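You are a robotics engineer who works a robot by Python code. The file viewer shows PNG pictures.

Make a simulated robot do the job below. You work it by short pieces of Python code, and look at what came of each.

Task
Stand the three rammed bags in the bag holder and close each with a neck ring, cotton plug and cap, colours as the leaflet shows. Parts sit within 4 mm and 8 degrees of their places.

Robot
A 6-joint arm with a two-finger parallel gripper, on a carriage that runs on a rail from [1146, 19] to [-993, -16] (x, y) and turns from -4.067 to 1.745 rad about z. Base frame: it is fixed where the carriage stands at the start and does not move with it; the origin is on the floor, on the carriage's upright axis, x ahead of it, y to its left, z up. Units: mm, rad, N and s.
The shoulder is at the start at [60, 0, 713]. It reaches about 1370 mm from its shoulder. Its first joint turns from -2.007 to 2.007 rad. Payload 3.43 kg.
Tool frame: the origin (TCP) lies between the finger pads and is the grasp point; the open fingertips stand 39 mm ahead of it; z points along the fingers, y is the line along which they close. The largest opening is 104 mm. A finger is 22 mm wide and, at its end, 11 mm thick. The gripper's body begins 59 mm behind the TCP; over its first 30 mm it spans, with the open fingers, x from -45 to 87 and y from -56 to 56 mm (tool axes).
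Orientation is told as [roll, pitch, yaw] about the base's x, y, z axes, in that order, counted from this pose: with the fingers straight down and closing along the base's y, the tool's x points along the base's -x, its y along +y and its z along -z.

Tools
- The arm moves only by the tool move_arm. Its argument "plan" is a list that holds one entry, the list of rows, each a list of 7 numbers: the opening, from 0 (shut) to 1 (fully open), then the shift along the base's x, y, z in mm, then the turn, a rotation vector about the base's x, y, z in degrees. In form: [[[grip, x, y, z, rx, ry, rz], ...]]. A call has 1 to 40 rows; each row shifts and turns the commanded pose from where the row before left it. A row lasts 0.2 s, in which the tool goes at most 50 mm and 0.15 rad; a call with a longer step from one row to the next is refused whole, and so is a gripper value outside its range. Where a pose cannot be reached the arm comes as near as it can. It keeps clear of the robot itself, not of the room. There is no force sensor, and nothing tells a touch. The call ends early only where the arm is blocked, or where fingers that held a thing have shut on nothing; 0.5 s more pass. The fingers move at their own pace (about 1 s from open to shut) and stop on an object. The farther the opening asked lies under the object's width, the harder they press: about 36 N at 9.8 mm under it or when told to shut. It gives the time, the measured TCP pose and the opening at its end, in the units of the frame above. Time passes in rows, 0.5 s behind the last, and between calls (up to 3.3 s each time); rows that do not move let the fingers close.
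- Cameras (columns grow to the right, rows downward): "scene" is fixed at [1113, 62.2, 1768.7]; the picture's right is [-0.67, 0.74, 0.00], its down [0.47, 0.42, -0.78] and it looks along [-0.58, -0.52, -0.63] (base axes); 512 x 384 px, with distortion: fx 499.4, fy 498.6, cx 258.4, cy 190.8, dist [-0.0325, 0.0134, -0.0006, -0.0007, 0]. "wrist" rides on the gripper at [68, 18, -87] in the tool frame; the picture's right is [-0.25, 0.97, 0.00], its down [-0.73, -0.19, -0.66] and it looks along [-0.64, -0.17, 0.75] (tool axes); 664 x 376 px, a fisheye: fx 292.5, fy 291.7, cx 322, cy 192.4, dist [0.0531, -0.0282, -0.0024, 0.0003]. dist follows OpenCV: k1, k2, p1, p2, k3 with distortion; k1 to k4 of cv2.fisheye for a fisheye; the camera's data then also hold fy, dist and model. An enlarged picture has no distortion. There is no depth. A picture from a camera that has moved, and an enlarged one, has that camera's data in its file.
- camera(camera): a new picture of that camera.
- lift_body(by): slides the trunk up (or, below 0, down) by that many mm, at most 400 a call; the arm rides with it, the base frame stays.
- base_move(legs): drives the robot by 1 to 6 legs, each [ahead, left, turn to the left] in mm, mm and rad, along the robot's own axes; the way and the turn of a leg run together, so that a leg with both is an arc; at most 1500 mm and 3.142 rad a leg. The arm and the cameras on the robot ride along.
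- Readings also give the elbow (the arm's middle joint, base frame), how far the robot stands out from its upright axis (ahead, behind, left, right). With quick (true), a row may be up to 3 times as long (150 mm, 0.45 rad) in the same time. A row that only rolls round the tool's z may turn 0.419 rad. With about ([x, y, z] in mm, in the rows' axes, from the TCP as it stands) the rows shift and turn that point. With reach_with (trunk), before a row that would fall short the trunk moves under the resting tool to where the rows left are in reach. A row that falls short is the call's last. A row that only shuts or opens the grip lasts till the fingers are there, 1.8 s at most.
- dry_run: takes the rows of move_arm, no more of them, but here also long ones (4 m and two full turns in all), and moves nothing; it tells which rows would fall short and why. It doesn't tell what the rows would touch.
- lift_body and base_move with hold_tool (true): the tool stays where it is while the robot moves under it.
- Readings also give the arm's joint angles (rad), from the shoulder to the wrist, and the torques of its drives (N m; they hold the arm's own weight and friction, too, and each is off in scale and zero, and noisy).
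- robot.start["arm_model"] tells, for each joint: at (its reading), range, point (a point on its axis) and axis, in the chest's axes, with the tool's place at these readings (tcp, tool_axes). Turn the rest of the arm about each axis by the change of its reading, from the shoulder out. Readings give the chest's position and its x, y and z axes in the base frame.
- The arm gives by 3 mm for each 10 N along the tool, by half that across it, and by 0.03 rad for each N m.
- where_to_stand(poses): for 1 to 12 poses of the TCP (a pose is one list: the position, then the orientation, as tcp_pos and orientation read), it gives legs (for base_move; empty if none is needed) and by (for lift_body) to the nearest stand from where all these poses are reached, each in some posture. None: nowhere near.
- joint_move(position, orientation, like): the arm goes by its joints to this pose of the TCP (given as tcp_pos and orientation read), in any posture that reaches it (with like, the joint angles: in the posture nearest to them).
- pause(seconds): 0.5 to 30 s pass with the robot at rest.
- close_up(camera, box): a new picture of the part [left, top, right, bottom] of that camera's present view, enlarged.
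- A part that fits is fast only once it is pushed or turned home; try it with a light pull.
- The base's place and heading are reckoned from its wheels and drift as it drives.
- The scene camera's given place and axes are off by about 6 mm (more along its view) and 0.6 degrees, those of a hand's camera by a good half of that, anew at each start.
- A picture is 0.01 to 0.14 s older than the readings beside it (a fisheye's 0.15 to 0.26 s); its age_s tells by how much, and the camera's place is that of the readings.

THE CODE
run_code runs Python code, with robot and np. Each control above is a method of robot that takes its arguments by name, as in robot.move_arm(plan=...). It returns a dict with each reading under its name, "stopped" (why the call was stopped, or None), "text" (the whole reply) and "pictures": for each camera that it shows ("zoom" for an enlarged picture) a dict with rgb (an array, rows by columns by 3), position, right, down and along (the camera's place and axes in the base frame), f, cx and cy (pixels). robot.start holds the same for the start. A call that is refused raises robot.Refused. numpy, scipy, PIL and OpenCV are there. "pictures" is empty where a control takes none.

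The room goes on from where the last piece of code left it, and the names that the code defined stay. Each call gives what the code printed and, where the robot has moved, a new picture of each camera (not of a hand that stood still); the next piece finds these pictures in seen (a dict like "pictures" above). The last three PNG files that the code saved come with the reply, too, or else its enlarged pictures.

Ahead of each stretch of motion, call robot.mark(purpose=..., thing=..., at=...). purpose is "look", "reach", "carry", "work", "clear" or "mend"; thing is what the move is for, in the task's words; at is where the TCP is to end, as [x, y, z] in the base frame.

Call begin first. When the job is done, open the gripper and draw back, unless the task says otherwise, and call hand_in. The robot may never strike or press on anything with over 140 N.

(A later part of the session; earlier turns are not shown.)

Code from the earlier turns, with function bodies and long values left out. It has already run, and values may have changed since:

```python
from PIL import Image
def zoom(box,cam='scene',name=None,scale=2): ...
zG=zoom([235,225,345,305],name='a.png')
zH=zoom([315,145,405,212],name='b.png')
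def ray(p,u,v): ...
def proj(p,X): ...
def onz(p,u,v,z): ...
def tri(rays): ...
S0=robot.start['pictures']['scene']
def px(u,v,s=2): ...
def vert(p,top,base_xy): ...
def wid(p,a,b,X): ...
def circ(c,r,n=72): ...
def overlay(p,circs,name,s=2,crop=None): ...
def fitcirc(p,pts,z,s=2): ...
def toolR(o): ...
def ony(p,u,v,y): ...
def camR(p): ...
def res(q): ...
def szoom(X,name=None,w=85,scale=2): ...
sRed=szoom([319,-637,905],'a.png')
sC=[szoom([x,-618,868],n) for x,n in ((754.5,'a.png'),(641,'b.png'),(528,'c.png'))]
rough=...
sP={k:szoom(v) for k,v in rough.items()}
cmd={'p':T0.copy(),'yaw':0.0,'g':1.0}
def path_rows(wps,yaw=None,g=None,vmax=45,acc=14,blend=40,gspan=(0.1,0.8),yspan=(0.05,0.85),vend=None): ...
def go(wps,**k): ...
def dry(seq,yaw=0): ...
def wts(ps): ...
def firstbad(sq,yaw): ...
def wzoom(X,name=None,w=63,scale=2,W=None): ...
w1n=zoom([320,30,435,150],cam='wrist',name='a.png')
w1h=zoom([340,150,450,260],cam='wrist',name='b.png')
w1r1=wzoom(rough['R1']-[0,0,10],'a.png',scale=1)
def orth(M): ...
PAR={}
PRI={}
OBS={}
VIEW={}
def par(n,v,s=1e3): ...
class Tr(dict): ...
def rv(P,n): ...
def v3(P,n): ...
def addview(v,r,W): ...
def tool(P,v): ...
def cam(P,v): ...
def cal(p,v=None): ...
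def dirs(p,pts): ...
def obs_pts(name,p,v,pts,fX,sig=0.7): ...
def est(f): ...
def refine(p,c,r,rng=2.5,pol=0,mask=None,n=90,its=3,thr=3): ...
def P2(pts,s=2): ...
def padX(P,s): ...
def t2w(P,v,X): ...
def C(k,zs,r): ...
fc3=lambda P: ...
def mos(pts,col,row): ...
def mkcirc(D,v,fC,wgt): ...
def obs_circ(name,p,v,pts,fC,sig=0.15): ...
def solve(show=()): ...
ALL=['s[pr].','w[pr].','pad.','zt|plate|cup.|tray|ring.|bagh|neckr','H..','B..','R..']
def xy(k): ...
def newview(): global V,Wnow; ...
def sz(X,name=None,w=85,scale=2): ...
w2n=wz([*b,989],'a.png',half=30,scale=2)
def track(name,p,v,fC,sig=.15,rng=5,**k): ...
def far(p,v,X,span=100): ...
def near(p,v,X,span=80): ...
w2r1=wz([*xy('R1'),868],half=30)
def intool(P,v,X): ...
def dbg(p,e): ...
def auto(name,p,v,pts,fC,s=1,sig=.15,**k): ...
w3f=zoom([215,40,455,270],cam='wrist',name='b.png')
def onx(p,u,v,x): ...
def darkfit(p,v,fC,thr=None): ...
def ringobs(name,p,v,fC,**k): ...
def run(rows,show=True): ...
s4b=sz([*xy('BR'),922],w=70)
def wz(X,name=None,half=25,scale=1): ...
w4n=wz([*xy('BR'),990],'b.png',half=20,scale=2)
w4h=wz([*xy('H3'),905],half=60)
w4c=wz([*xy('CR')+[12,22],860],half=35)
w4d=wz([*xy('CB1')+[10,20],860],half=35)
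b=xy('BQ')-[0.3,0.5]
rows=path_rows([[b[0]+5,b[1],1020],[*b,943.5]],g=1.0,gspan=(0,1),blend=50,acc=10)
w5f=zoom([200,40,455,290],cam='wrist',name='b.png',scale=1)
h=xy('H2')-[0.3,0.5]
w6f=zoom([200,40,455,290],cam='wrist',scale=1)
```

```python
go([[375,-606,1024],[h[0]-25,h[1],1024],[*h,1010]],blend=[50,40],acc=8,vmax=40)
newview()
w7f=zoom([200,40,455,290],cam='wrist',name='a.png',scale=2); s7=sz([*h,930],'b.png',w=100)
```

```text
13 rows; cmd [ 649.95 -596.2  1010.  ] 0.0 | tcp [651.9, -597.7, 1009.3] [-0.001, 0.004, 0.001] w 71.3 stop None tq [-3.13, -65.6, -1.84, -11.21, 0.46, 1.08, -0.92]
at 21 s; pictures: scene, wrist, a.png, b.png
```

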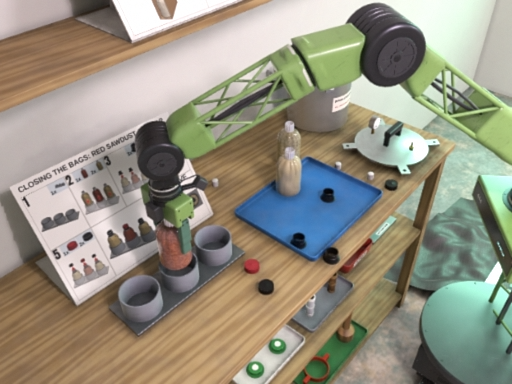

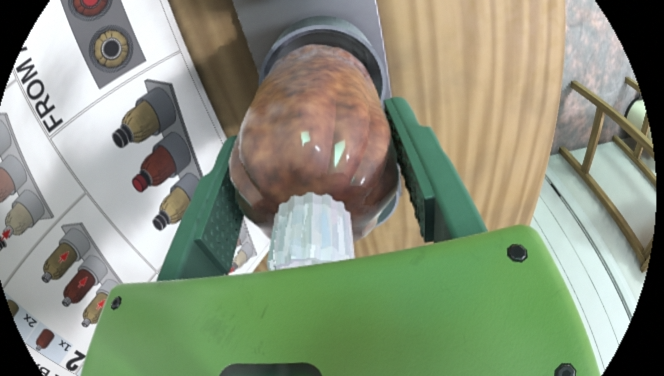

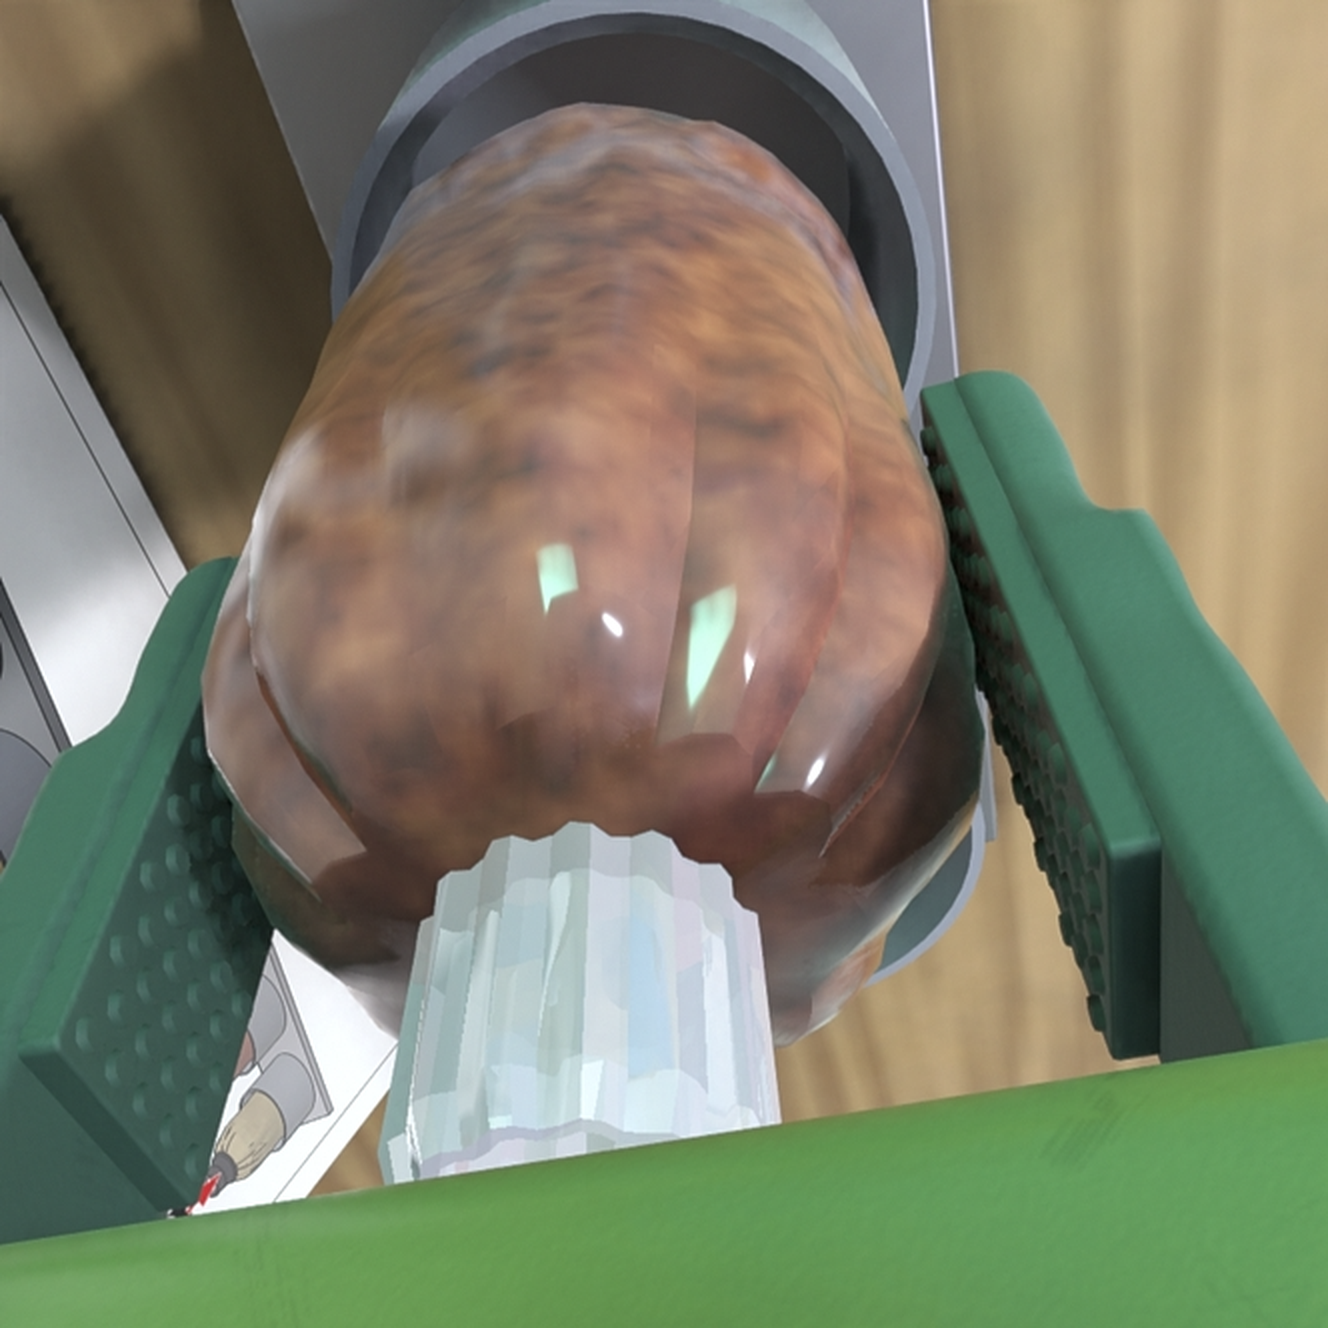

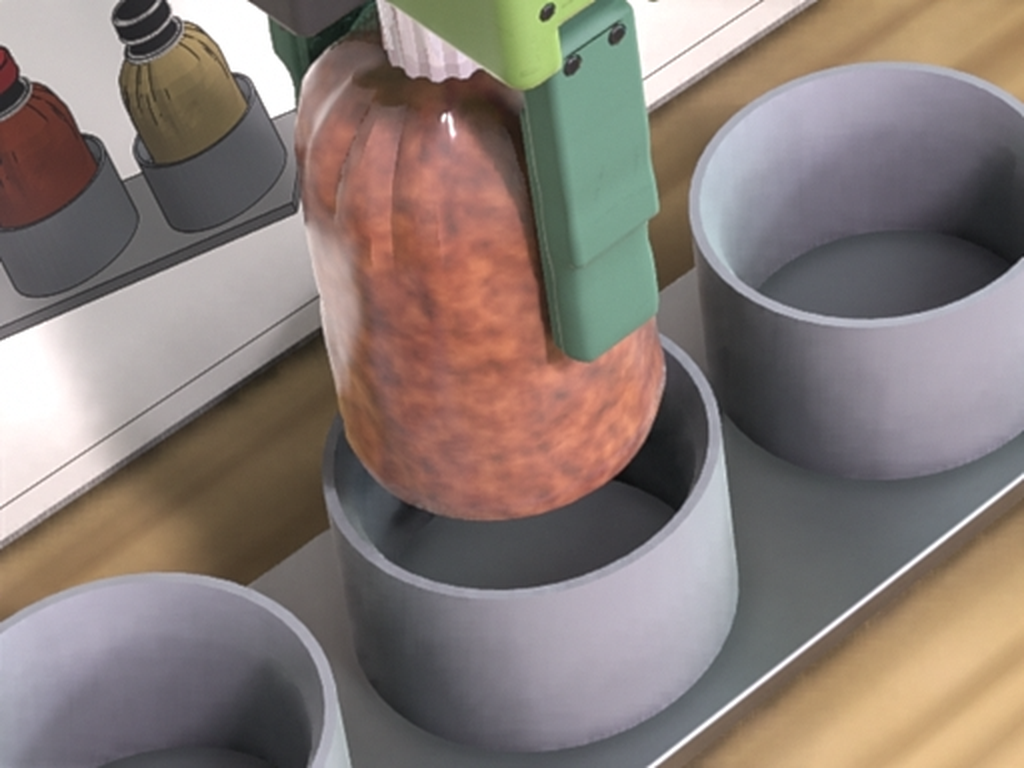

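```python
par('nbh',114,5);par('nbr',13,1)
fNB=C('BR',['zt','tray','nbh'],'nbr')
obs_circ('nb1',w1n,'v1',P2([(441,980),(470,905),(530,851),(605,827),(678,829),(740,864)]),fNB,.3)
obs_circ('nb2',w2n,'v2',P2([(560,272),(636,213),(725,187),(828,192),(918,234),(975,300)]),fNB,.3)
obs_circ('nb3',w3f,'v3',P2([(410,791),(459,755),(523,734),(595,737),(657,767),(699,814)]),fNB,.3)
obs_circ('nbs',sRed,None,P2([(458,230),(474,247),(497,256),(522,257),(546,252),(566,241),(577,225)]),fNB,.3)
obs_pts('nbdot',w4n,'v4',P2([(794,408)]),lambda P:C('BQ',['zt','tray','nbh'],'nbr')(P)[:3],2)
def held(k,x=0,y=0,z=0,s=(3,.4,3)):
    for i,(a,b_) in enumerate(zip((x,y,z),s)): par(f'{k}{i}',a,b_)
def HC(k,v,dz,r): return lambda P:(*t2w(P,v,v3(P,k)+[0,0,sum(P[z] if isinstance(z,str) else z for z in dz)])[0],P[r])
held('hBQ',0,0,-26,(3,.4,.6))
PRI['hBQ2']=(-(PAR['zt']+PAR['tray']+114-943),.6)
OBS['hBQz']=lambda P:np.array([(t2w(P,'v5',v3(P,'hBQ'))[0,2]-(P['zt']+P['tray']+P['nbh']))/.3]); PRI['hBQ2']=(-26,5)
obs_circ('w7nb',w7f,'v7',P2([(422,919),(448,873),(503,837),(580,821),(660,830),(722,866),(757,912)]),HC('hBQ','v7',[],'nbr'),.3)
w7h=zoom([250,10,400,120],cam='wrist')
track('w7H2',w7h,'v7',C('H2',['zt','cuph'],'cupr'),rng=3,mask=near(w7h,'v7',xy('H2'),85)) if False else None
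q=cal(w7f,'v7'); (x,y,r_),_=fitcirc(q,[(331,300),(365,155),(450,50),(790,45),(890,150),(935,280),(922,380)],PAR['zt']+PAR['cuph'])
auto('w7H2',w7h,'v7',proj(cal(w7h,'v7'),circ([x,y,PAR['zt']+PAR['cuph']],r_,8)),C('H2',['zt','cuph'],'cupr'),mask=near(w7h,'v7',xy('H2'),85))
solve(show=ALL+['v7.*','nb.|hBQ.'])
print('cup - bag',est(lambda P:np.array([P['H2x'],P['H2y'],P['zt']+P['plate']+P['nbh']])-t2w(P,'v7',v3(P,'hBQ'))[0]))
v='v7';print(tool(PAR,v)[0],{k:VIEW[v][k] for k in ('Ta','Tb','cmd')})
Image.fromarray(w7h['dbg']).save('a.png')
```

```text
w7H2 36 [ 652.7  -594.2   910.64] 44.09 pred [ 650.25 -595.7   910.64   44.29]
large rms: {'sH3b': 1.4, 'sH1b': 1.4, 'sBR': 1.8, 'sB2': 1.7, 'sB3': 1.9, 's4BQ': 1.5}
sp0=-2.98(2.52)  sr0=0.40(0.08)  sp1=-4.91(2.44)  sr1=-0.60(0.08)  sp2=1.75(2.34)  sr2=-0.63(0.11)
wp0=2.89(0.26)  wr0=-0.12(0.08)  wp1=3.29(0.25)  wr1=-0.32(0.09)  wp2=-7.37(0.57)  wr2=-0.06(0.10)
padw=10.45(0.11)  padt=39.08(0.40)  padb=-29.37(0.49)  padh=52.25(0.15)
zt=849.94(0.76)  plate=7.65(0.44)  cuph=60.17(0.43)  cupr=44.56(0.11)  tray=3.96(0.20)  ringh=22.24(0.50)  ringr=16.06(0.08)  bagh=137.23(0.57)  neckr=12.22(0.06)  ringi=14.37(0.04)  ringb=21.50(3.00)
H1x=762.55(0.89)  H1y=-597.34(0.73)  H2x=652.27(0.66)  H2y=-594.89(0.55)  H3x=542.25(0.48)  H3y=-592.75(0.43)
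BRx=341.80(0.43)  BRy=-606.53(0.42)  B2x=223.42(0.71)  B2y=-613.44(0.63)  B3x=113.19(1.07)  B3y=-701.68(0.86)  BQx=345.68(0.46)  BQy=-606.25(0.45)
R1x=374.48(0.51)  R1y=-457.45(0.54)  R2x=357.96(0.62)  R2y=-366.20(0.71)  R3x=178.68(0.82)  R3y=-504.98(0.69)
v7p0=-0.73(0.60)  v7r0=-0.03(0.12)  v7p1=-0.60(0.52)  v7r1=0.04(0.12)  v7p2=0.48(0.51)  v7r2=0.00(0.12)
nbh=113.47(0.58)  nbr=13.45(0.14)  hBQ0=-0.46(0.59)  hBQ1=-0.24(0.23)  hBQ2=-24.96(0.81)
cup - bag (array([  0.66,   3.17, -63.47]), array([0.66, 0.38, 0.93]))
[ 651.   -597.86 1009.57] {'Ta': array([ 651.9, -597.7, 1009.3]), 'Tb': array([ 651.56, -596.83, 1008.89]), 'cmd': array([ 649.95, -596.2 , 1010.  ])}
at 21 s; pictures: a.png
```

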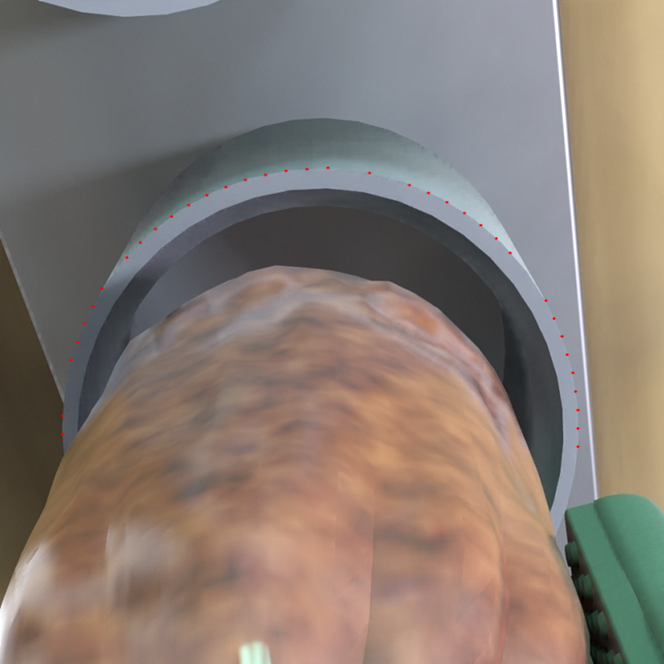

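```python
p=cmd['p']+[1.0,2.6,0]
go([[p[0],p[1],995],[p[0],p[1],947.3]],blend=10,acc=6,vmax=20)
newview()
w8f=zoom([200,40,455,290],cam='wrist',scale=1); s8=sz([*h,915],'b.png',w=100)
Image.fromarray(np.hstack([w7f['rgb'],w8f['rgb']])).save('a.png')
```

```text
7 rows; cmd [ 650.95 -593.6   947.3 ] 0.0 | tcp [651.2, -595.7, 948.3] [-0.003, 0.004, 0.001] w 71.3 stop None tq [-3.15, -62.17, 0.14, -11.83, 0.19, 1.14, -0.86]
at 23 s; pictures: scene, wrist, b.png, a.png
```

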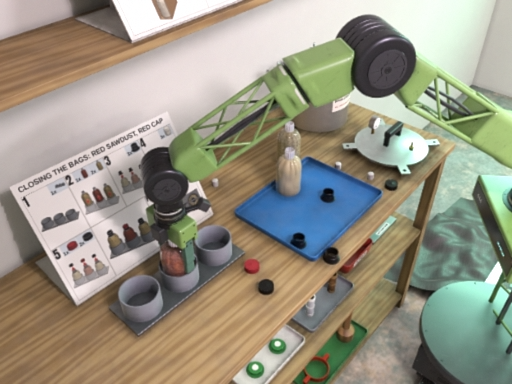

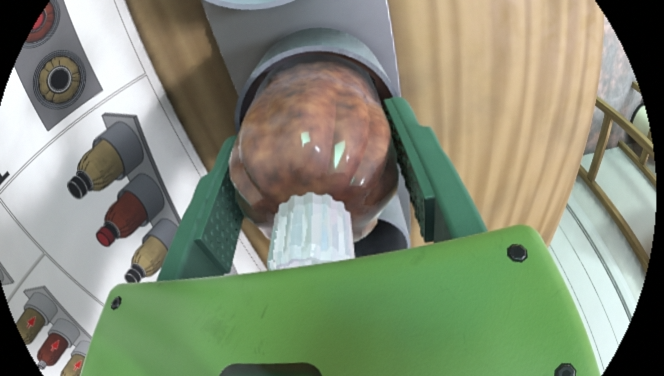

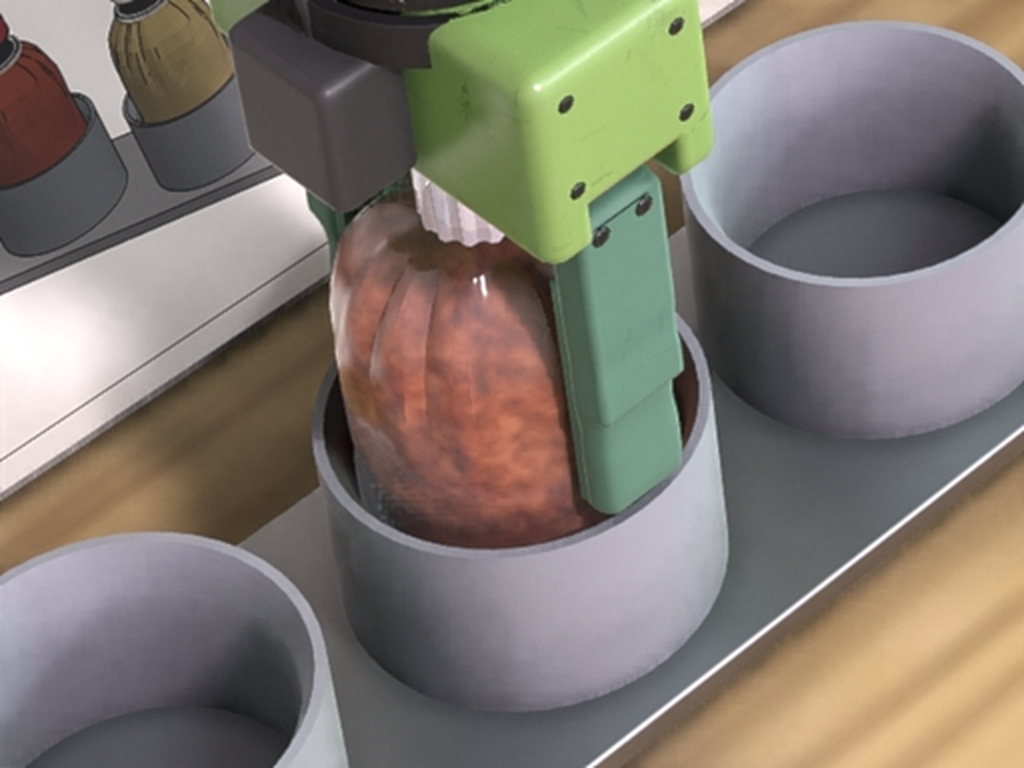

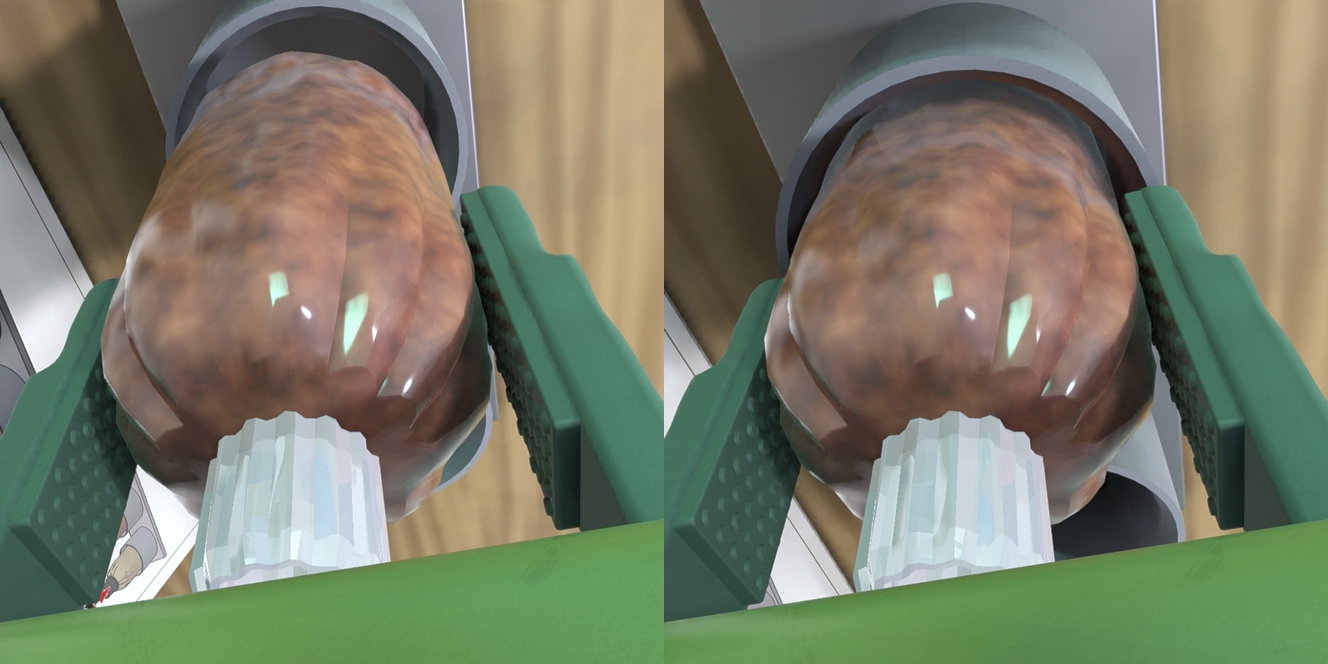

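```python
fH=lambda k:C(k,['zt','cuph'],'cupr')
track('w8H2',w8f,'v8',fH('H2'),rng=4,mask=near(w8f,'v8',xy('H2'),65))
solve()
d=est(lambda P:np.array([P['H2x'],P['H2y'],P['zt']+P['plate']+P['nbh']])-t2w(P,'v8',v3(P,'hBQ'))[0]); print(d)
assert np.abs(d[0]).max()<3
robot.mark(purpose='clear',thing='red rammed bag',at=[651,-594,1000])
run([[0.78,0,0,-0.8,0,0,0],[0.78,0,0,0,0,0,0]])
b=xy('B2')+[-0.4,0]
robot.mark(purpose='reach',thing='tan rammed bag',at=[*map(float,b),944])
go([[648,-594,1040],[b[0]+15,b[1],1035],[*b,943.5]],g=1.0,gspan=(.12,1),blend=70,acc=11)
newview()
w9f=zoom([200,40,455,290],cam='wrist',name='a.png',scale=2); s9=sz([*xy('H2'),940],'b.png')
```

```text
w8H2 28 shift [-0.76  0.1 ] dr -0.83
large rms: {'sH3b': 1.4, 'sH1b': 1.4, 'sBR': 1.8, 'sB2': 1.7, 'sB3': 1.9, 's4BQ': 1.5}
(array([ 0.48,  0.98, -3.58]), array([0.6 , 0.28, 0.96]))
Traceback (most recent call last):
  File "code41", line 5, in <module>
    assert np.abs(d[0]).max()<3
           ^^^^^^^^^^^^^^^^^^^^
AssertionError
at 23 s; pictures: none, as the robot has not moved
```

```python
run([[0,0,0,-2.2,0,0,0]])
w8g=zoom([200,40,455,290],cam='wrist',scale=1)
robot.mark(purpose='clear',thing='red rammed bag',at=[651,-594,1000])
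run([[0.78,0,0,0,0,0,0]])
w8h=zoom([200,40,455,290],cam='wrist',scale=1)
Image.fromarray(np.hstack([w8f['dbg'],w8g['rgb'],w8h['rgb']])).save('c.png')
b=xy('B2')+[-0.4,0]
robot.mark(purpose='reach',thing='tan rammed bag',at=[*map(float,b),944])
go([[648,-594,1040],[b[0]+15,b[1],1035],[*b,943.5]],g=1.0,gspan=(.12,1),blend=70,acc=11)
newview()
w9f=zoom([200,40,455,290],cam='wrist',name='a.png',scale=2); s9=sz([*xy('H2'),940],'b.png')
```

```text
1 rows; cmd [ 650.95 -593.6   945.1 ] 0.0 | tcp [651.1, -595.3, 948.3] [-0.005, 0.003, 0.001] w 71.3 stop None tq [-4.29, -55.41, -2.35, -5.35, 0.07, 1.7, -0.8]
1 rows; cmd [ 650.95 -593.6   945.1 ] 0.0 | tcp [650.3, -594.6, 947.1] [0.0, 0.003, -0.001] w 79.8 stop None tq [-7.08, -58.43, -1.27, -6.74, 0.82, 1.37, -0.76]
16 rows; cmd [ 222.91 -613.46  943.5 ] 0.0 | tcp [222.3, -613.5, 944.1] [0.0, 0.003, -0.001] w 104.0 stop None tq [-4.57, -42.39, -1.1, -5.56, 0.07, 0.88, -0.49]
at 28 s; pictures: scene, wrist, c.png, a.png, b.png
```

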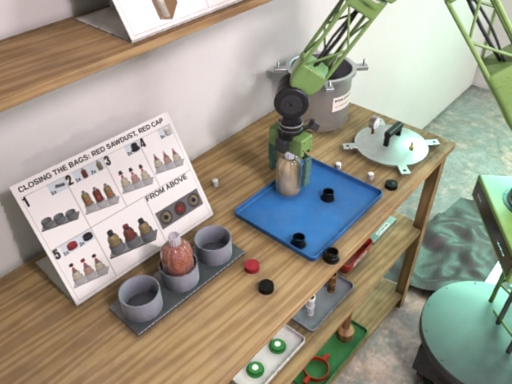

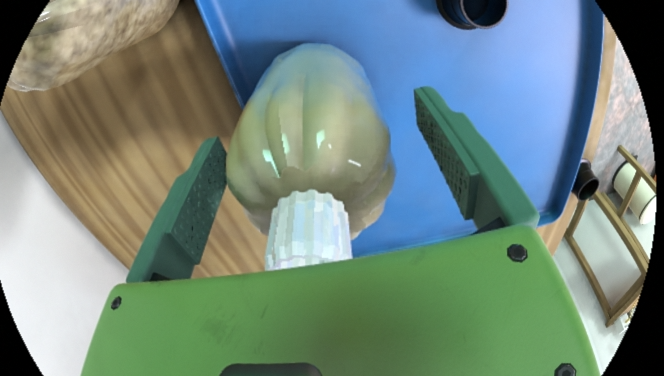

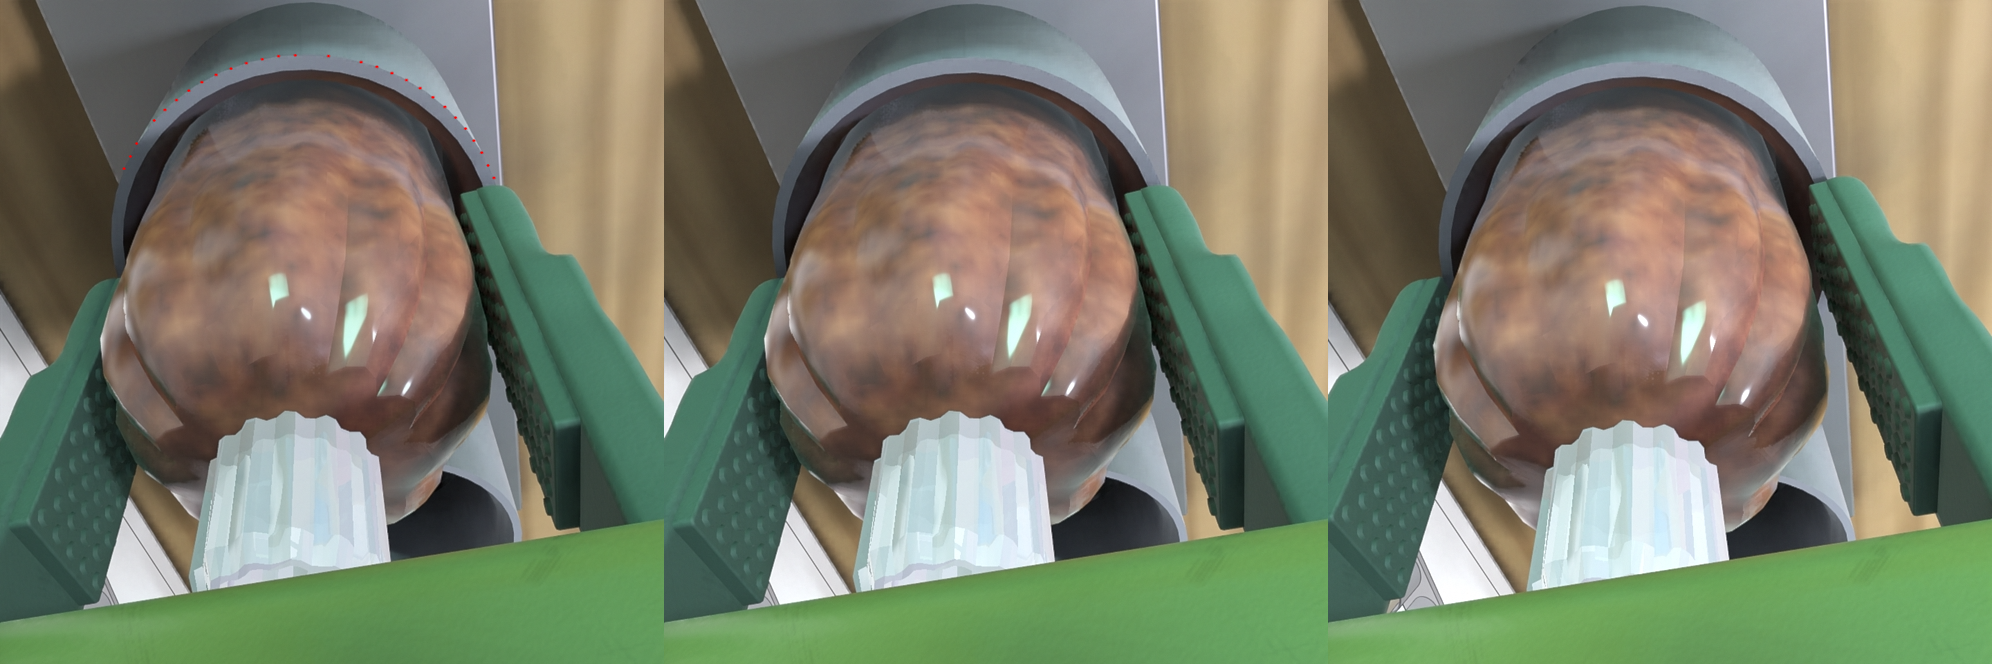

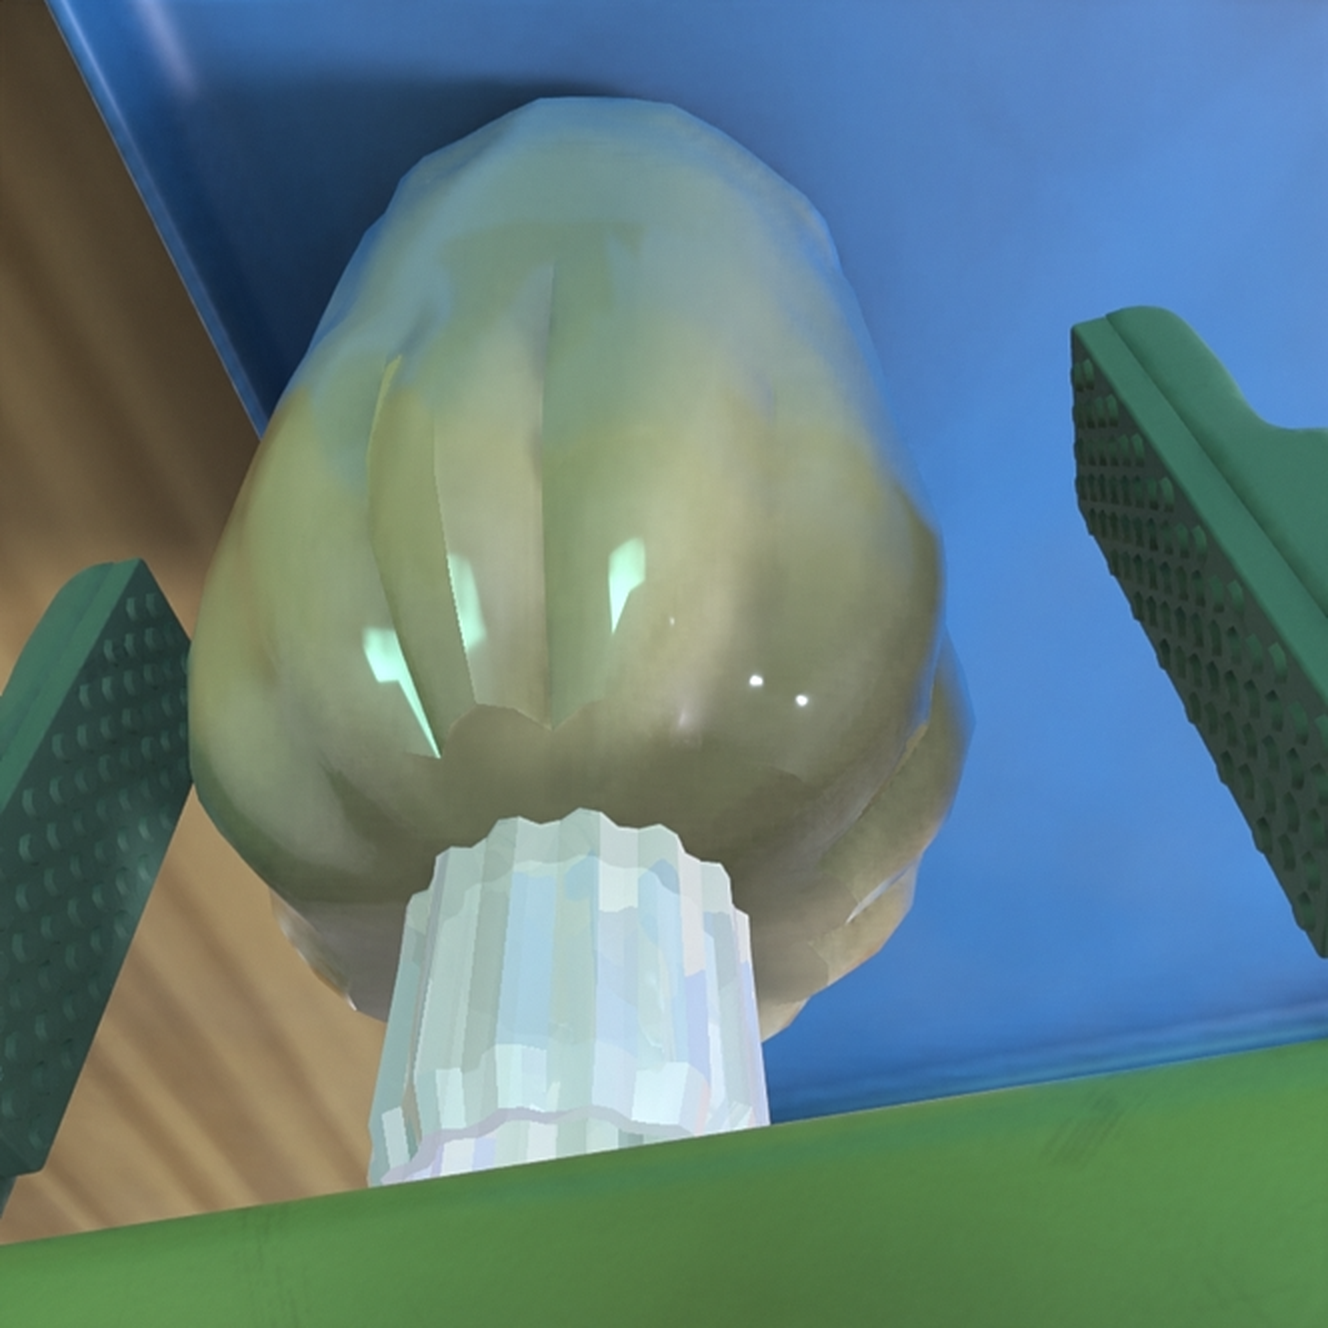

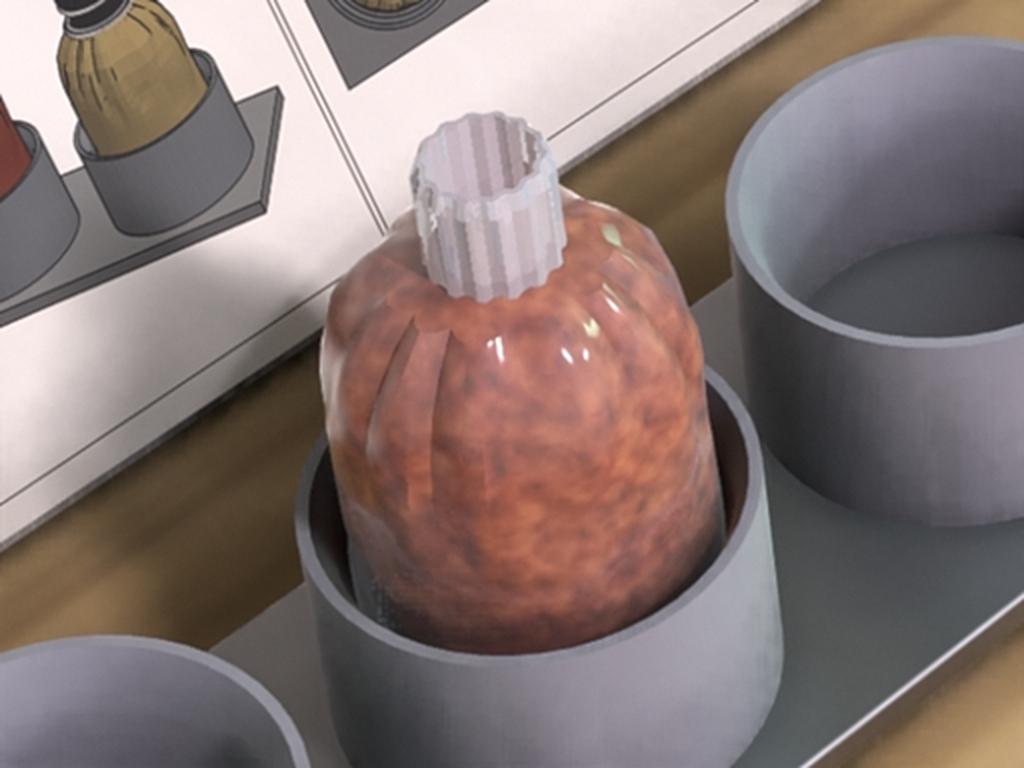

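```python
for k in '123': par(f'N{k}x',PAR[f'H{k}x'],5);par(f'N{k}y',PAR[f'H{k}y'],5)
fN=lambda k:C(k,['zt','plate','bagh'],'neckr'); fNb=lambda k:C(k,['zt','plate','nbh'],'nbr')
obs_circ('w9nb',w9f,'v9',P2([(414,895),(448,849),(510,816),(586,808),(662,825),(718,862),(746,913)]),C('B2',['zt','tray','nbh'],'nbr'),.3)
obs_circ('sN2b',s9,None,P2([(430,280),(455,297),(484,303),(515,298),(542,286),(560,266),(567,243)]),fNb('N2'),.3)
obs_circ('sN2',s9,None,P2([(416,165),(428,138),(448,121),(472,112),(497,111),(523,119),(545,142),(530,176),(480,199),(437,194)]),fN('N2'),.4)
w9r=wz([*xy('R3'),872],half=28)
fRi=lambda k:C(k,['zt','ringh']+(['tray'] if k!='R2' else []),'ringi')
ringobs('w9R3',w9r,'v9',fRi('R3'))
solve(show=ALL+['v9.*','nb.|N2.'])
print('neck in tool',est(lambda P:intool(P,'v9',C('B2',['zt','tray','nbh'],'neckr')(P)[:3])))
def vinfo(v): print(v,tool(PAR,v)[0],{k:VIEW[v][k] for k in ('Ta','Tb','cmd')})
vinfo('v8');vinfo('v9')
Image.fromarray(w9r['dbg']).save('a.png')
Sc=cal(S0); yb=onz(Sc,*px(0,555),850);yb2=onz(Sc,*px(560,212),850);print(yb,yb2)
zs=ony(Sc,*px(0,70),yb[1]-5)[2]; print('shelf',onz(Sc,*px(0,203),zs),onz(Sc,*px(520,0),zs))
```

```text
w9R3 90 [ 178.31 -505.92  875.89] 14.48 pred [ 178.49 -504.91  875.89   14.38]
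large rms: {'sH3b': 1.5, 'sH1b': 1.4, 'sBR': 2.0, 'sB2': 1.9, 'sB3': 2.1, 's4BQ': 1.7, 'sN2': 1.5}
sp0=-2.41(1.95)  sr0=0.41(0.07)  sp1=-4.36(2.08)  sr1=-0.55(0.07)  sp2=1.54(2.06)  sr2=-0.58(0.09)
wp0=2.93(0.24)  wr0=-0.12(0.08)  wp1=3.26(0.24)  wr1=-0.29(0.08)  wp2=-7.51(0.54)  wr2=-0.09(0.09)
padw=10.46(0.10)  padt=39.08(0.40)  padb=-29.42(0.48)  padh=52.29(0.14)
zt=849.70(0.71)  plate=7.69(0.43)  cuph=60.19(0.42)  cupr=44.58(0.08)  tray=3.92(0.19)  ringh=22.45(0.49)  ringr=16.07(0.08)  bagh=137.59(0.53)  neckr=12.17(0.05)  ringi=14.38(0.04)  ringb=21.50(3.00)
H1x=762.80(0.66)  H1y=-597.15(0.58)  H2x=652.42(0.50)  H2y=-594.88(0.44)  H3x=542.31(0.39)  H3y=-592.92(0.35)
BRx=341.72(0.37)  BRy=-606.94(0.35)  B2x=223.36(0.52)  B2y=-614.16(0.48)  B3x=113.07(0.84)  B3y=-702.40(0.71)  BQx=345.67(0.40)  BQy=-606.55(0.41)
R1x=374.27(0.43)  R1y=-457.70(0.44)  R2x=357.65(0.53)  R2y=-366.41(0.56)  R3x=178.23(0.59)  R3y=-505.52(0.54)
v9p0=0.11(0.50)  v9r0=-0.06(0.11)  v9p1=0.94(0.45)  v9r1=-0.01(0.11)  v9p2=-0.48(0.45)  v9r2=-0.00(0.11)
nbh=113.45(0.53)  nbr=13.35(0.11)  N2x=649.74(0.60)  N2y=-598.13(0.61)
neck in tool (array([  0.27,  -1.12, -23.98]), array([0.33, 0.2 , 0.64]))
v8 [ 651.21 -595.64  949.65] {'Ta': array([ 651.2, -595.7,  948.3]), 'Tb': array([ 651.54, -596.02,  949.07]), 'cmd': array([ 650.95, -593.6 ,  947.3 ])}
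v9 [ 223.59 -613.06  943.09] {'Ta': array([ 222.3, -613.5,  944.1]), 'Tb': array([ 224.65, -614.49,  943.04]), 'cmd': array([ 222.91, -613.46,  943.5 ])}
[ 936.54 -925.56  850.  ] [-131.31 -936.87  850.  ]
shelf [ 870.36 -682.1  1391.52] [ 271.03 -680.04 1391.52]
at 28 s; pictures: a.png
```

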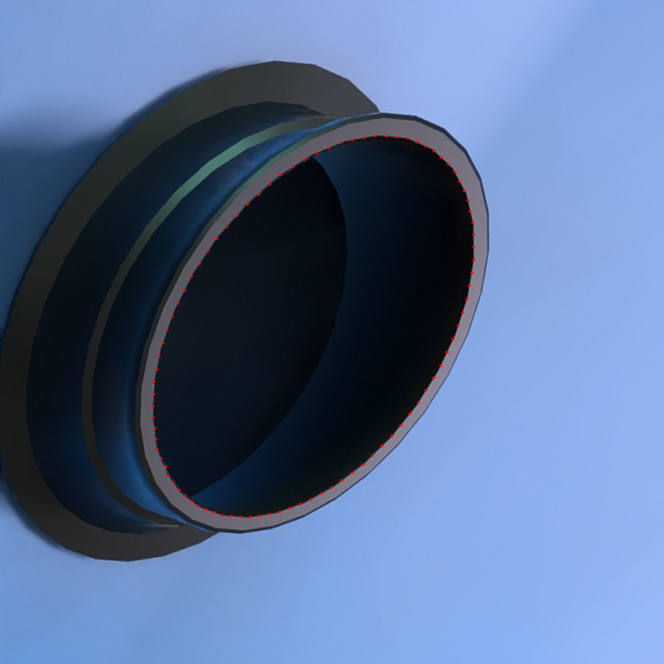

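```python
par('floor',10,5);par('floorr',37,3);par('seat',10,5)
fF=lambda k:C(k,['zt','floor'],'floorr')
auto('w4F3',w4h,'v4',[(165,287),(230,335),(310,350),(400,330),(470,275)],fF('H3'),mask=lambda u,v,a:v>280,rng=2,thr=1.5)
auto('w1F3',w1h,'v1',[(470,793),(600,815),(720,803),(830,756),(905,688)],fF('H3'),s=2,mask=lambda u,v,a:v>345 and u>245 and u+v*3>1450,rng=2,thr=1.5)
obs_circ('sF3',sC[2],None,P2([(372,392),(430,356),(530,335),(600,344),(655,370)]),fF('H3'),.3)
obs_circ('sF2',sC[1],None,P2([(352,413),(420,355),(540,322),(615,334),(668,360)]),fF('H2'),.3)
obs_circ('sF1',sC[0],None,P2([(340,428),(420,345),(560,305),(630,315),(680,337)]),fF('H1'),.3)
fN=lambda k:C(k,['zt','seat','bagh'],'neckr'); fNb=lambda k:C(k,['zt','seat','nbh'],'nbr')
obs_circ('sN2b',s9,None,P2([(430,280),(455,297),(484,303),(515,298),(542,286),(560,266),(567,243)]),fNb('N2'),.3)
obs_circ('sN2',s9,None,P2([(416,165),(428,138),(448,121),(472,112),(497,111),(523,119),(545,142),(530,176),(480,199),(437,194)]),fN('N2'),.4)
OBS['seat8']=lambda P:(t2w(P,'v8',v3(P,'hBQ'))[0]-np.array(fNb('N2')(P)[:3]))/np.array([1,1,1.5])
solve(show=ALL[3:5]+['nb.|N2.|floor.*|seat'])
Image.fromarray(np.hstack([w4h['dbg'],w1h['dbg']])).save('a.png')
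```

```text
w4F3 30 [ 541.02 -592.86  859.7 ] 38.22 pred [ 542.31 -592.92  859.7    37.  ]
w1F3 20 [ 540.  -593.3  859.7] 38.53 pred [ 542.31 -592.92  859.7    37.  ]
large rms: {'sH3b': 1.5, 'sH1b': 1.4, 'sBR': 2.0, 'sB2': 1.9, 'sB3': 2.2, 's4BQ': 1.7, 'sN2': 1.5}
zt=849.67(0.71)  plate=7.64(0.43)  cuph=60.06(0.42)  cupr=44.58(0.08)  tray=3.93(0.18)  ringh=22.46(0.48)  ringr=16.08(0.08)  bagh=137.55(0.53)  neckr=12.16(0.05)  ringi=14.38(0.04)  ringb=21.50(3.00)
H1x=762.79(0.65)  H1y=-597.00(0.57)  H2x=652.41(0.50)  H2y=-594.85(0.43)  H3x=542.29(0.39)  H3y=-593.00(0.35)
nbh=113.45(0.53)  nbr=13.34(0.11)  N2x=651.63(0.70)  N2y=-595.38(0.79)  floor=7.88(0.47)  floorr=38.41(0.20)  seat=10.77(0.86)
at 28 s; pictures: a.png
```

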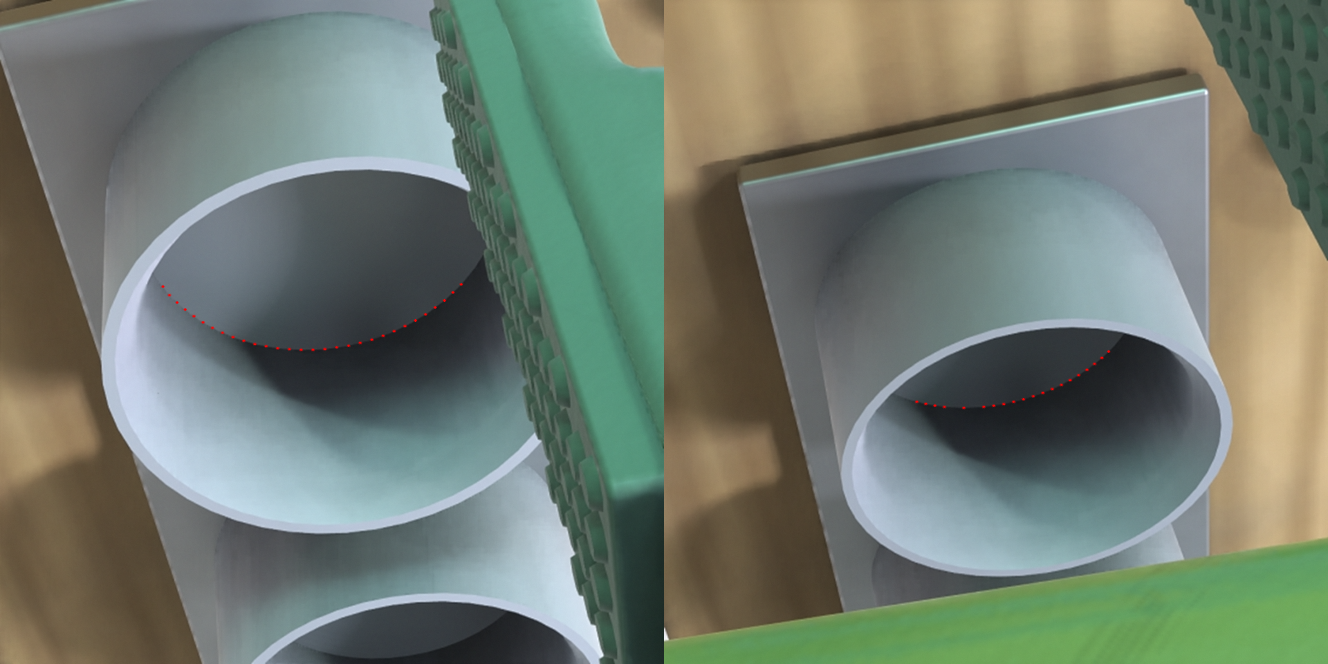

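```python
par('pvis',7.6,3)
fc3=lambda P:np.array([[P['c3x'],P['c3y'],P['zt']+P['plate']],[P['c3x'],P['c3y'],P['zt']+P['plate']-P['pvis']]])
obs_pts('sc3',sC[2],None,P2([(892,457),(892,483)]),fc3,1); obs_pts('wc3',w1h,'v1',P2([(1088,182),(1073,146)]),fc3,1.5)
PRI['plate']=(9,5); par('capb',18.8,1); par('flh',1.5,1)
fRb=lambda k:C(k,['zt']+(['tray'] if k!='R2' else []),'ringb')
fRf=lambda k:C(k,['zt','flh']+(['tray'] if k!='R2' else []),'ringb')
auto('sR2b',sP['R2'],None,proj(sP['R2'],circ([335.56,-388.27,833],21.9,8)),fRb('R2'),mask=near(0,None,xy('R2'),70),pol=1,rng=3)
auto('sR3b',zH,None,[(60,605),(90,645),(150,660),(205,645),(231,608)],fRb('R3'),s=2,mask=near(0,None,xy('R3'),70),pol=1,rng=3)
auto('sCRb',zG,None,[(86,420),(158,467),(230,410),(110,455),(205,453)],C('CR',['zt'],'capb'),s=2,mask=near(0,None,xy('CR'),70),pol=1,rng=2)
auto('sCB1b',zG,None,[(213,612),(240,648),(290,662),(340,647),(366,608)],C('CB1',['zt'],'capb'),s=2,mask=near(0,None,xy('CB1'),70),pol=1,rng=2)
auto('sCB2b',zH,None,[(786,475),(815,508),(868,523),(920,512),(938,490)],C('CB2',['zt'],'capb'),s=2,mask=near(0,None,xy('CB2'),70),pol=1,rng=2)
auto('w4CRb',w4c,'v4',[(127,385),(160,282),(230,220),(325,194),(400,215)],C('CR',['zt'],'capb'),mask=near(0,'v4',xy('CR'),70),pol=1)
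auto('w4CB1b',w4d,'v4',[(110,400),(150,308),(230,243),(320,217),(385,238)],C('CB1',['zt'],'capb'),mask=near(0,'v4',xy('CB1'),70),pol=1)
auto('w2R1b',w2r1,'v2',[(62,400),(85,318),(150,232),(230,180),(300,161)],fRb('R1'),mask=near(0,'v2',xy('R1'),50),pol=1)
auto('w1R1b',w1r1,'v1',[(218,510),(235,445),(290,370),(350,327),(400,311)],fRb('R1'),mask=near(0,'v1',xy('R1'),50),pol=1)
for k in ('sBR','sB2','sB3','s4BQ','sN2'):
    cl=dict(zip(OBS[k].__code__.co_freevars,[c.cell_contents for c in OBS[k].__closure__]))
    OBS[k]=mkcirc(cl['D'],None,(lambda f:lambda P:(*f(P)[:3],P['neckrs']))(cl['fC']),cl['wgt'])
par('neckrs',12.5,1)
solve(show=ALL+['nb.|N2.|floor.*|seat|cap.'])
for v in VIEW: vinfo(v)
```

```text
sR2b 35 [ 359.06 -366.04  849.67] 21.37 pred [ 357.81 -366.39  849.67   21.5 ]
sR3b 35 [ 179.68 -504.75  853.59] 21.29 pred [ 178.23 -505.68  853.59   21.5 ]
sCRb 35 [ 513.22 -492.56  849.67] 19.1 pred [ 512.03 -493.53  849.67   18.8 ]
sCB1b 35 [ 538.34 -425.26  849.67] 18.93 pred [ 537.26 -426.19  849.67   18.8 ]
sCB2b 35 [  13.05 -398.19  849.67] 18.91 pred [  10.95 -399.28  849.67   18.8 ]
w4CRb 34 [ 510.81 -494.16  849.67] 18.93 pred [ 512.03 -493.53  849.67   18.8 ]
w4CB1b 33 [ 535.89 -427.15  849.67] 18.9 pred [ 537.26 -426.19  849.67   18.8 ]
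w2R1b 24 [ 373.21 -459.15  853.59] 21.23 pred [ 374.35 -457.71  853.59   21.5 ]
w1R1b 25 [ 373.32 -458.9   853.59] 21.39 pred [ 374.35 -457.71  853.59   21.5 ]
large rms: {'sH3b': 1.5, 'sH1b': 1.4, 'sR2': 1.8, 'sR3': 1.9, 'sBR': 1.5, 'sB2': 1.4, 'sB3': 1.6, 'sN2': 2.1}
sp0=-1.00(1.80)  sr0=0.30(0.06)  sp1=-3.85(1.91)  sr1=-0.48(0.06)  sp2=-1.22(1.84)  sr2=-0.63(0.09)
wp0=2.66(0.23)  wr0=-0.12(0.07)  wp1=3.17(0.22)  wr1=-0.30(0.08)  wp2=-6.96(0.53)  wr2=-0.10(0.09)
padw=10.41(0.10)  padt=39.07(0.40)  padb=-29.12(0.48)  padh=52.14(0.14)
zt=847.85(0.61)  plate=9.51(0.24)  cuph=61.86(0.20)  cupr=44.57(0.08)  tray=3.84(0.14)  ringh=24.12(0.17)  ringr=16.08(0.08)  bagh=139.21(0.32)  neckr=12.00(0.06)  ringi=14.36(0.04)  ringb=21.61(0.11)
H1x=762.88(0.65)  H1y=-597.21(0.56)  H2x=652.56(0.50)  H2y=-594.97(0.43)  H3x=542.45(0.39)  H3y=-593.01(0.35)
BRx=341.82(0.37)  BRy=-606.90(0.35)  B2x=223.09(0.52)  B2y=-614.22(0.48)  B3x=112.57(0.80)  B3y=-702.53(0.70)  BQx=345.99(0.39)  BQy=-606.48(0.39)
R1x=374.49(0.43)  R1y=-458.04(0.42)  R2x=357.94(0.51)  R2y=-366.89(0.53)  R3x=177.83(0.57)  R3y=-505.88(0.52)
caph=13.70(0.14)  capr=18.49(0.06)  nbh=115.15(0.32)  nbr=13.29(0.11)  N2x=651.68(0.70)  N2y=-595.64(0.79)  floor=9.83(0.30)  floorr=38.37(0.20)  seat=10.54(0.84)  capb=19.12(0.09)
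v1 [ 308.99 -644.45 1067.51] {'Ta': array([ 304.8, -648.4, 1066.6]), 'Tb': array([ 306.26, -647.53, 1066.43]), 'cmd': array([ 304.8, -648.4, 1066.6])}
v2 [ 340.17 -609.42  960.67] {'Ta': array([ 338.8, -609.8,  961.8]), 'Tb': array([ 340.27, -609.19,  961.42]), 'cmd': array([ 338.87, -610.43,  960.46])}
v3 [ 341.   -606.69  960.33] {'Ta': array([ 341.9, -607.1,  960.4]), 'Tb': array([ 340.84, -605.85,  960.79]), 'cmd': array([ 340.67, -608.03,  960.46])}
v4 [ 424.84 -603.81 1040.48] {'Ta': array([ 424. , -603. , 1041.8]), 'Tb': array([ 424.71, -603.33, 1041.24]), 'cmd': array([ 424. , -603. , 1041.8])}
v5 [ 346.13 -607.05  942.32] {'Ta': array([ 345.7, -606.2,  942.7]), 'Tb': array([ 346.56, -607.9 ,  941.88]), 'cmd': array([ 345.15, -606.98,  943.5 ])}
v6 [ 346.64 -607.88  967.35] {'Ta': array([ 346.2, -607.9,  967.5]), 'Tb': array([ 347.08, -607.87,  967.2 ]), 'cmd': array([ 345.15, -606.98,  967.5 ])}
v7 [ 651.11 -597.89 1009.63] {'Ta': array([ 651.9, -597.7, 1009.3]), 'Tb': array([ 651.56, -596.83, 1008.89]), 'cmd': array([ 649.95, -596.2 , 1010.  ])}
v8 [ 651.15 -595.68  949.69] {'Ta': array([ 651.2, -595.7,  948.3]), 'Tb': array([ 651.54, -596.02,  949.07]), 'cmd': array([ 650.95, -593.6 ,  947.3 ])}
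v9 [ 223.18 -613.15  943.24] {'Ta': array([ 222.3, -613.5,  944.1]), 'Tb': array([ 224.65, -614.49,  943.04]), 'cmd': array([ 222.91, -613.46,  943.5 ])}
at 28 s; pictures: none, as the robot has not moved
```

```python
OBS['seatfloor']=lambda P:np.array([(P['seat']-P['floor'])/.2,(P['plate']-P['floor'])/.3])
h=xy('H1')+[-1.0,1.7]
robot.mark(purpose='carry',thing='tan rammed bag',at=[*map(float,h),949])
run([[0,0,-0.5,0,0,0,0],[0,0,0,0,0,0,0]])
p=cmd['p']
rows=path_rows([[p[0],p[1],1010],[540,-575,1104],[650,-575,1104],[*h,1104],[*h,1013]],blend=[45,60,40,45],acc=7,vmax=42)
t=robot.dry_run(plan=[rows])['text']; print(t)
if 'every row' in t:
    run(rows); newview()
    wf=zoom([200,20,455,290],cam='wrist',name='a.png',scale=2); s=sz([*h,930],'b.png',w=100)
```

```text
2 rows; cmd [ 222.91 -613.96  943.5 ] 0.0 | tcp [223.2, -614.5, 943.4] [-0.002, 0.003, -0.001] w 72.9 stop None tq [-3.08, -43.26, -2.52, -6.12, 0.19, 0.96, -1.15]
would fall short: row 17, 18, 20, 21 (row 17: the arm would meet the robot's body; short by 26.0 mm and 0.0 rad; no clear posture reaches the last pose from here; it does with the tool turned by [0.0, -0.262, 0.0] rad about the base axes; with reach_with the robot looks for a place from which the rows are in reach)
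at 29 s; pictures: scene, wrist
```

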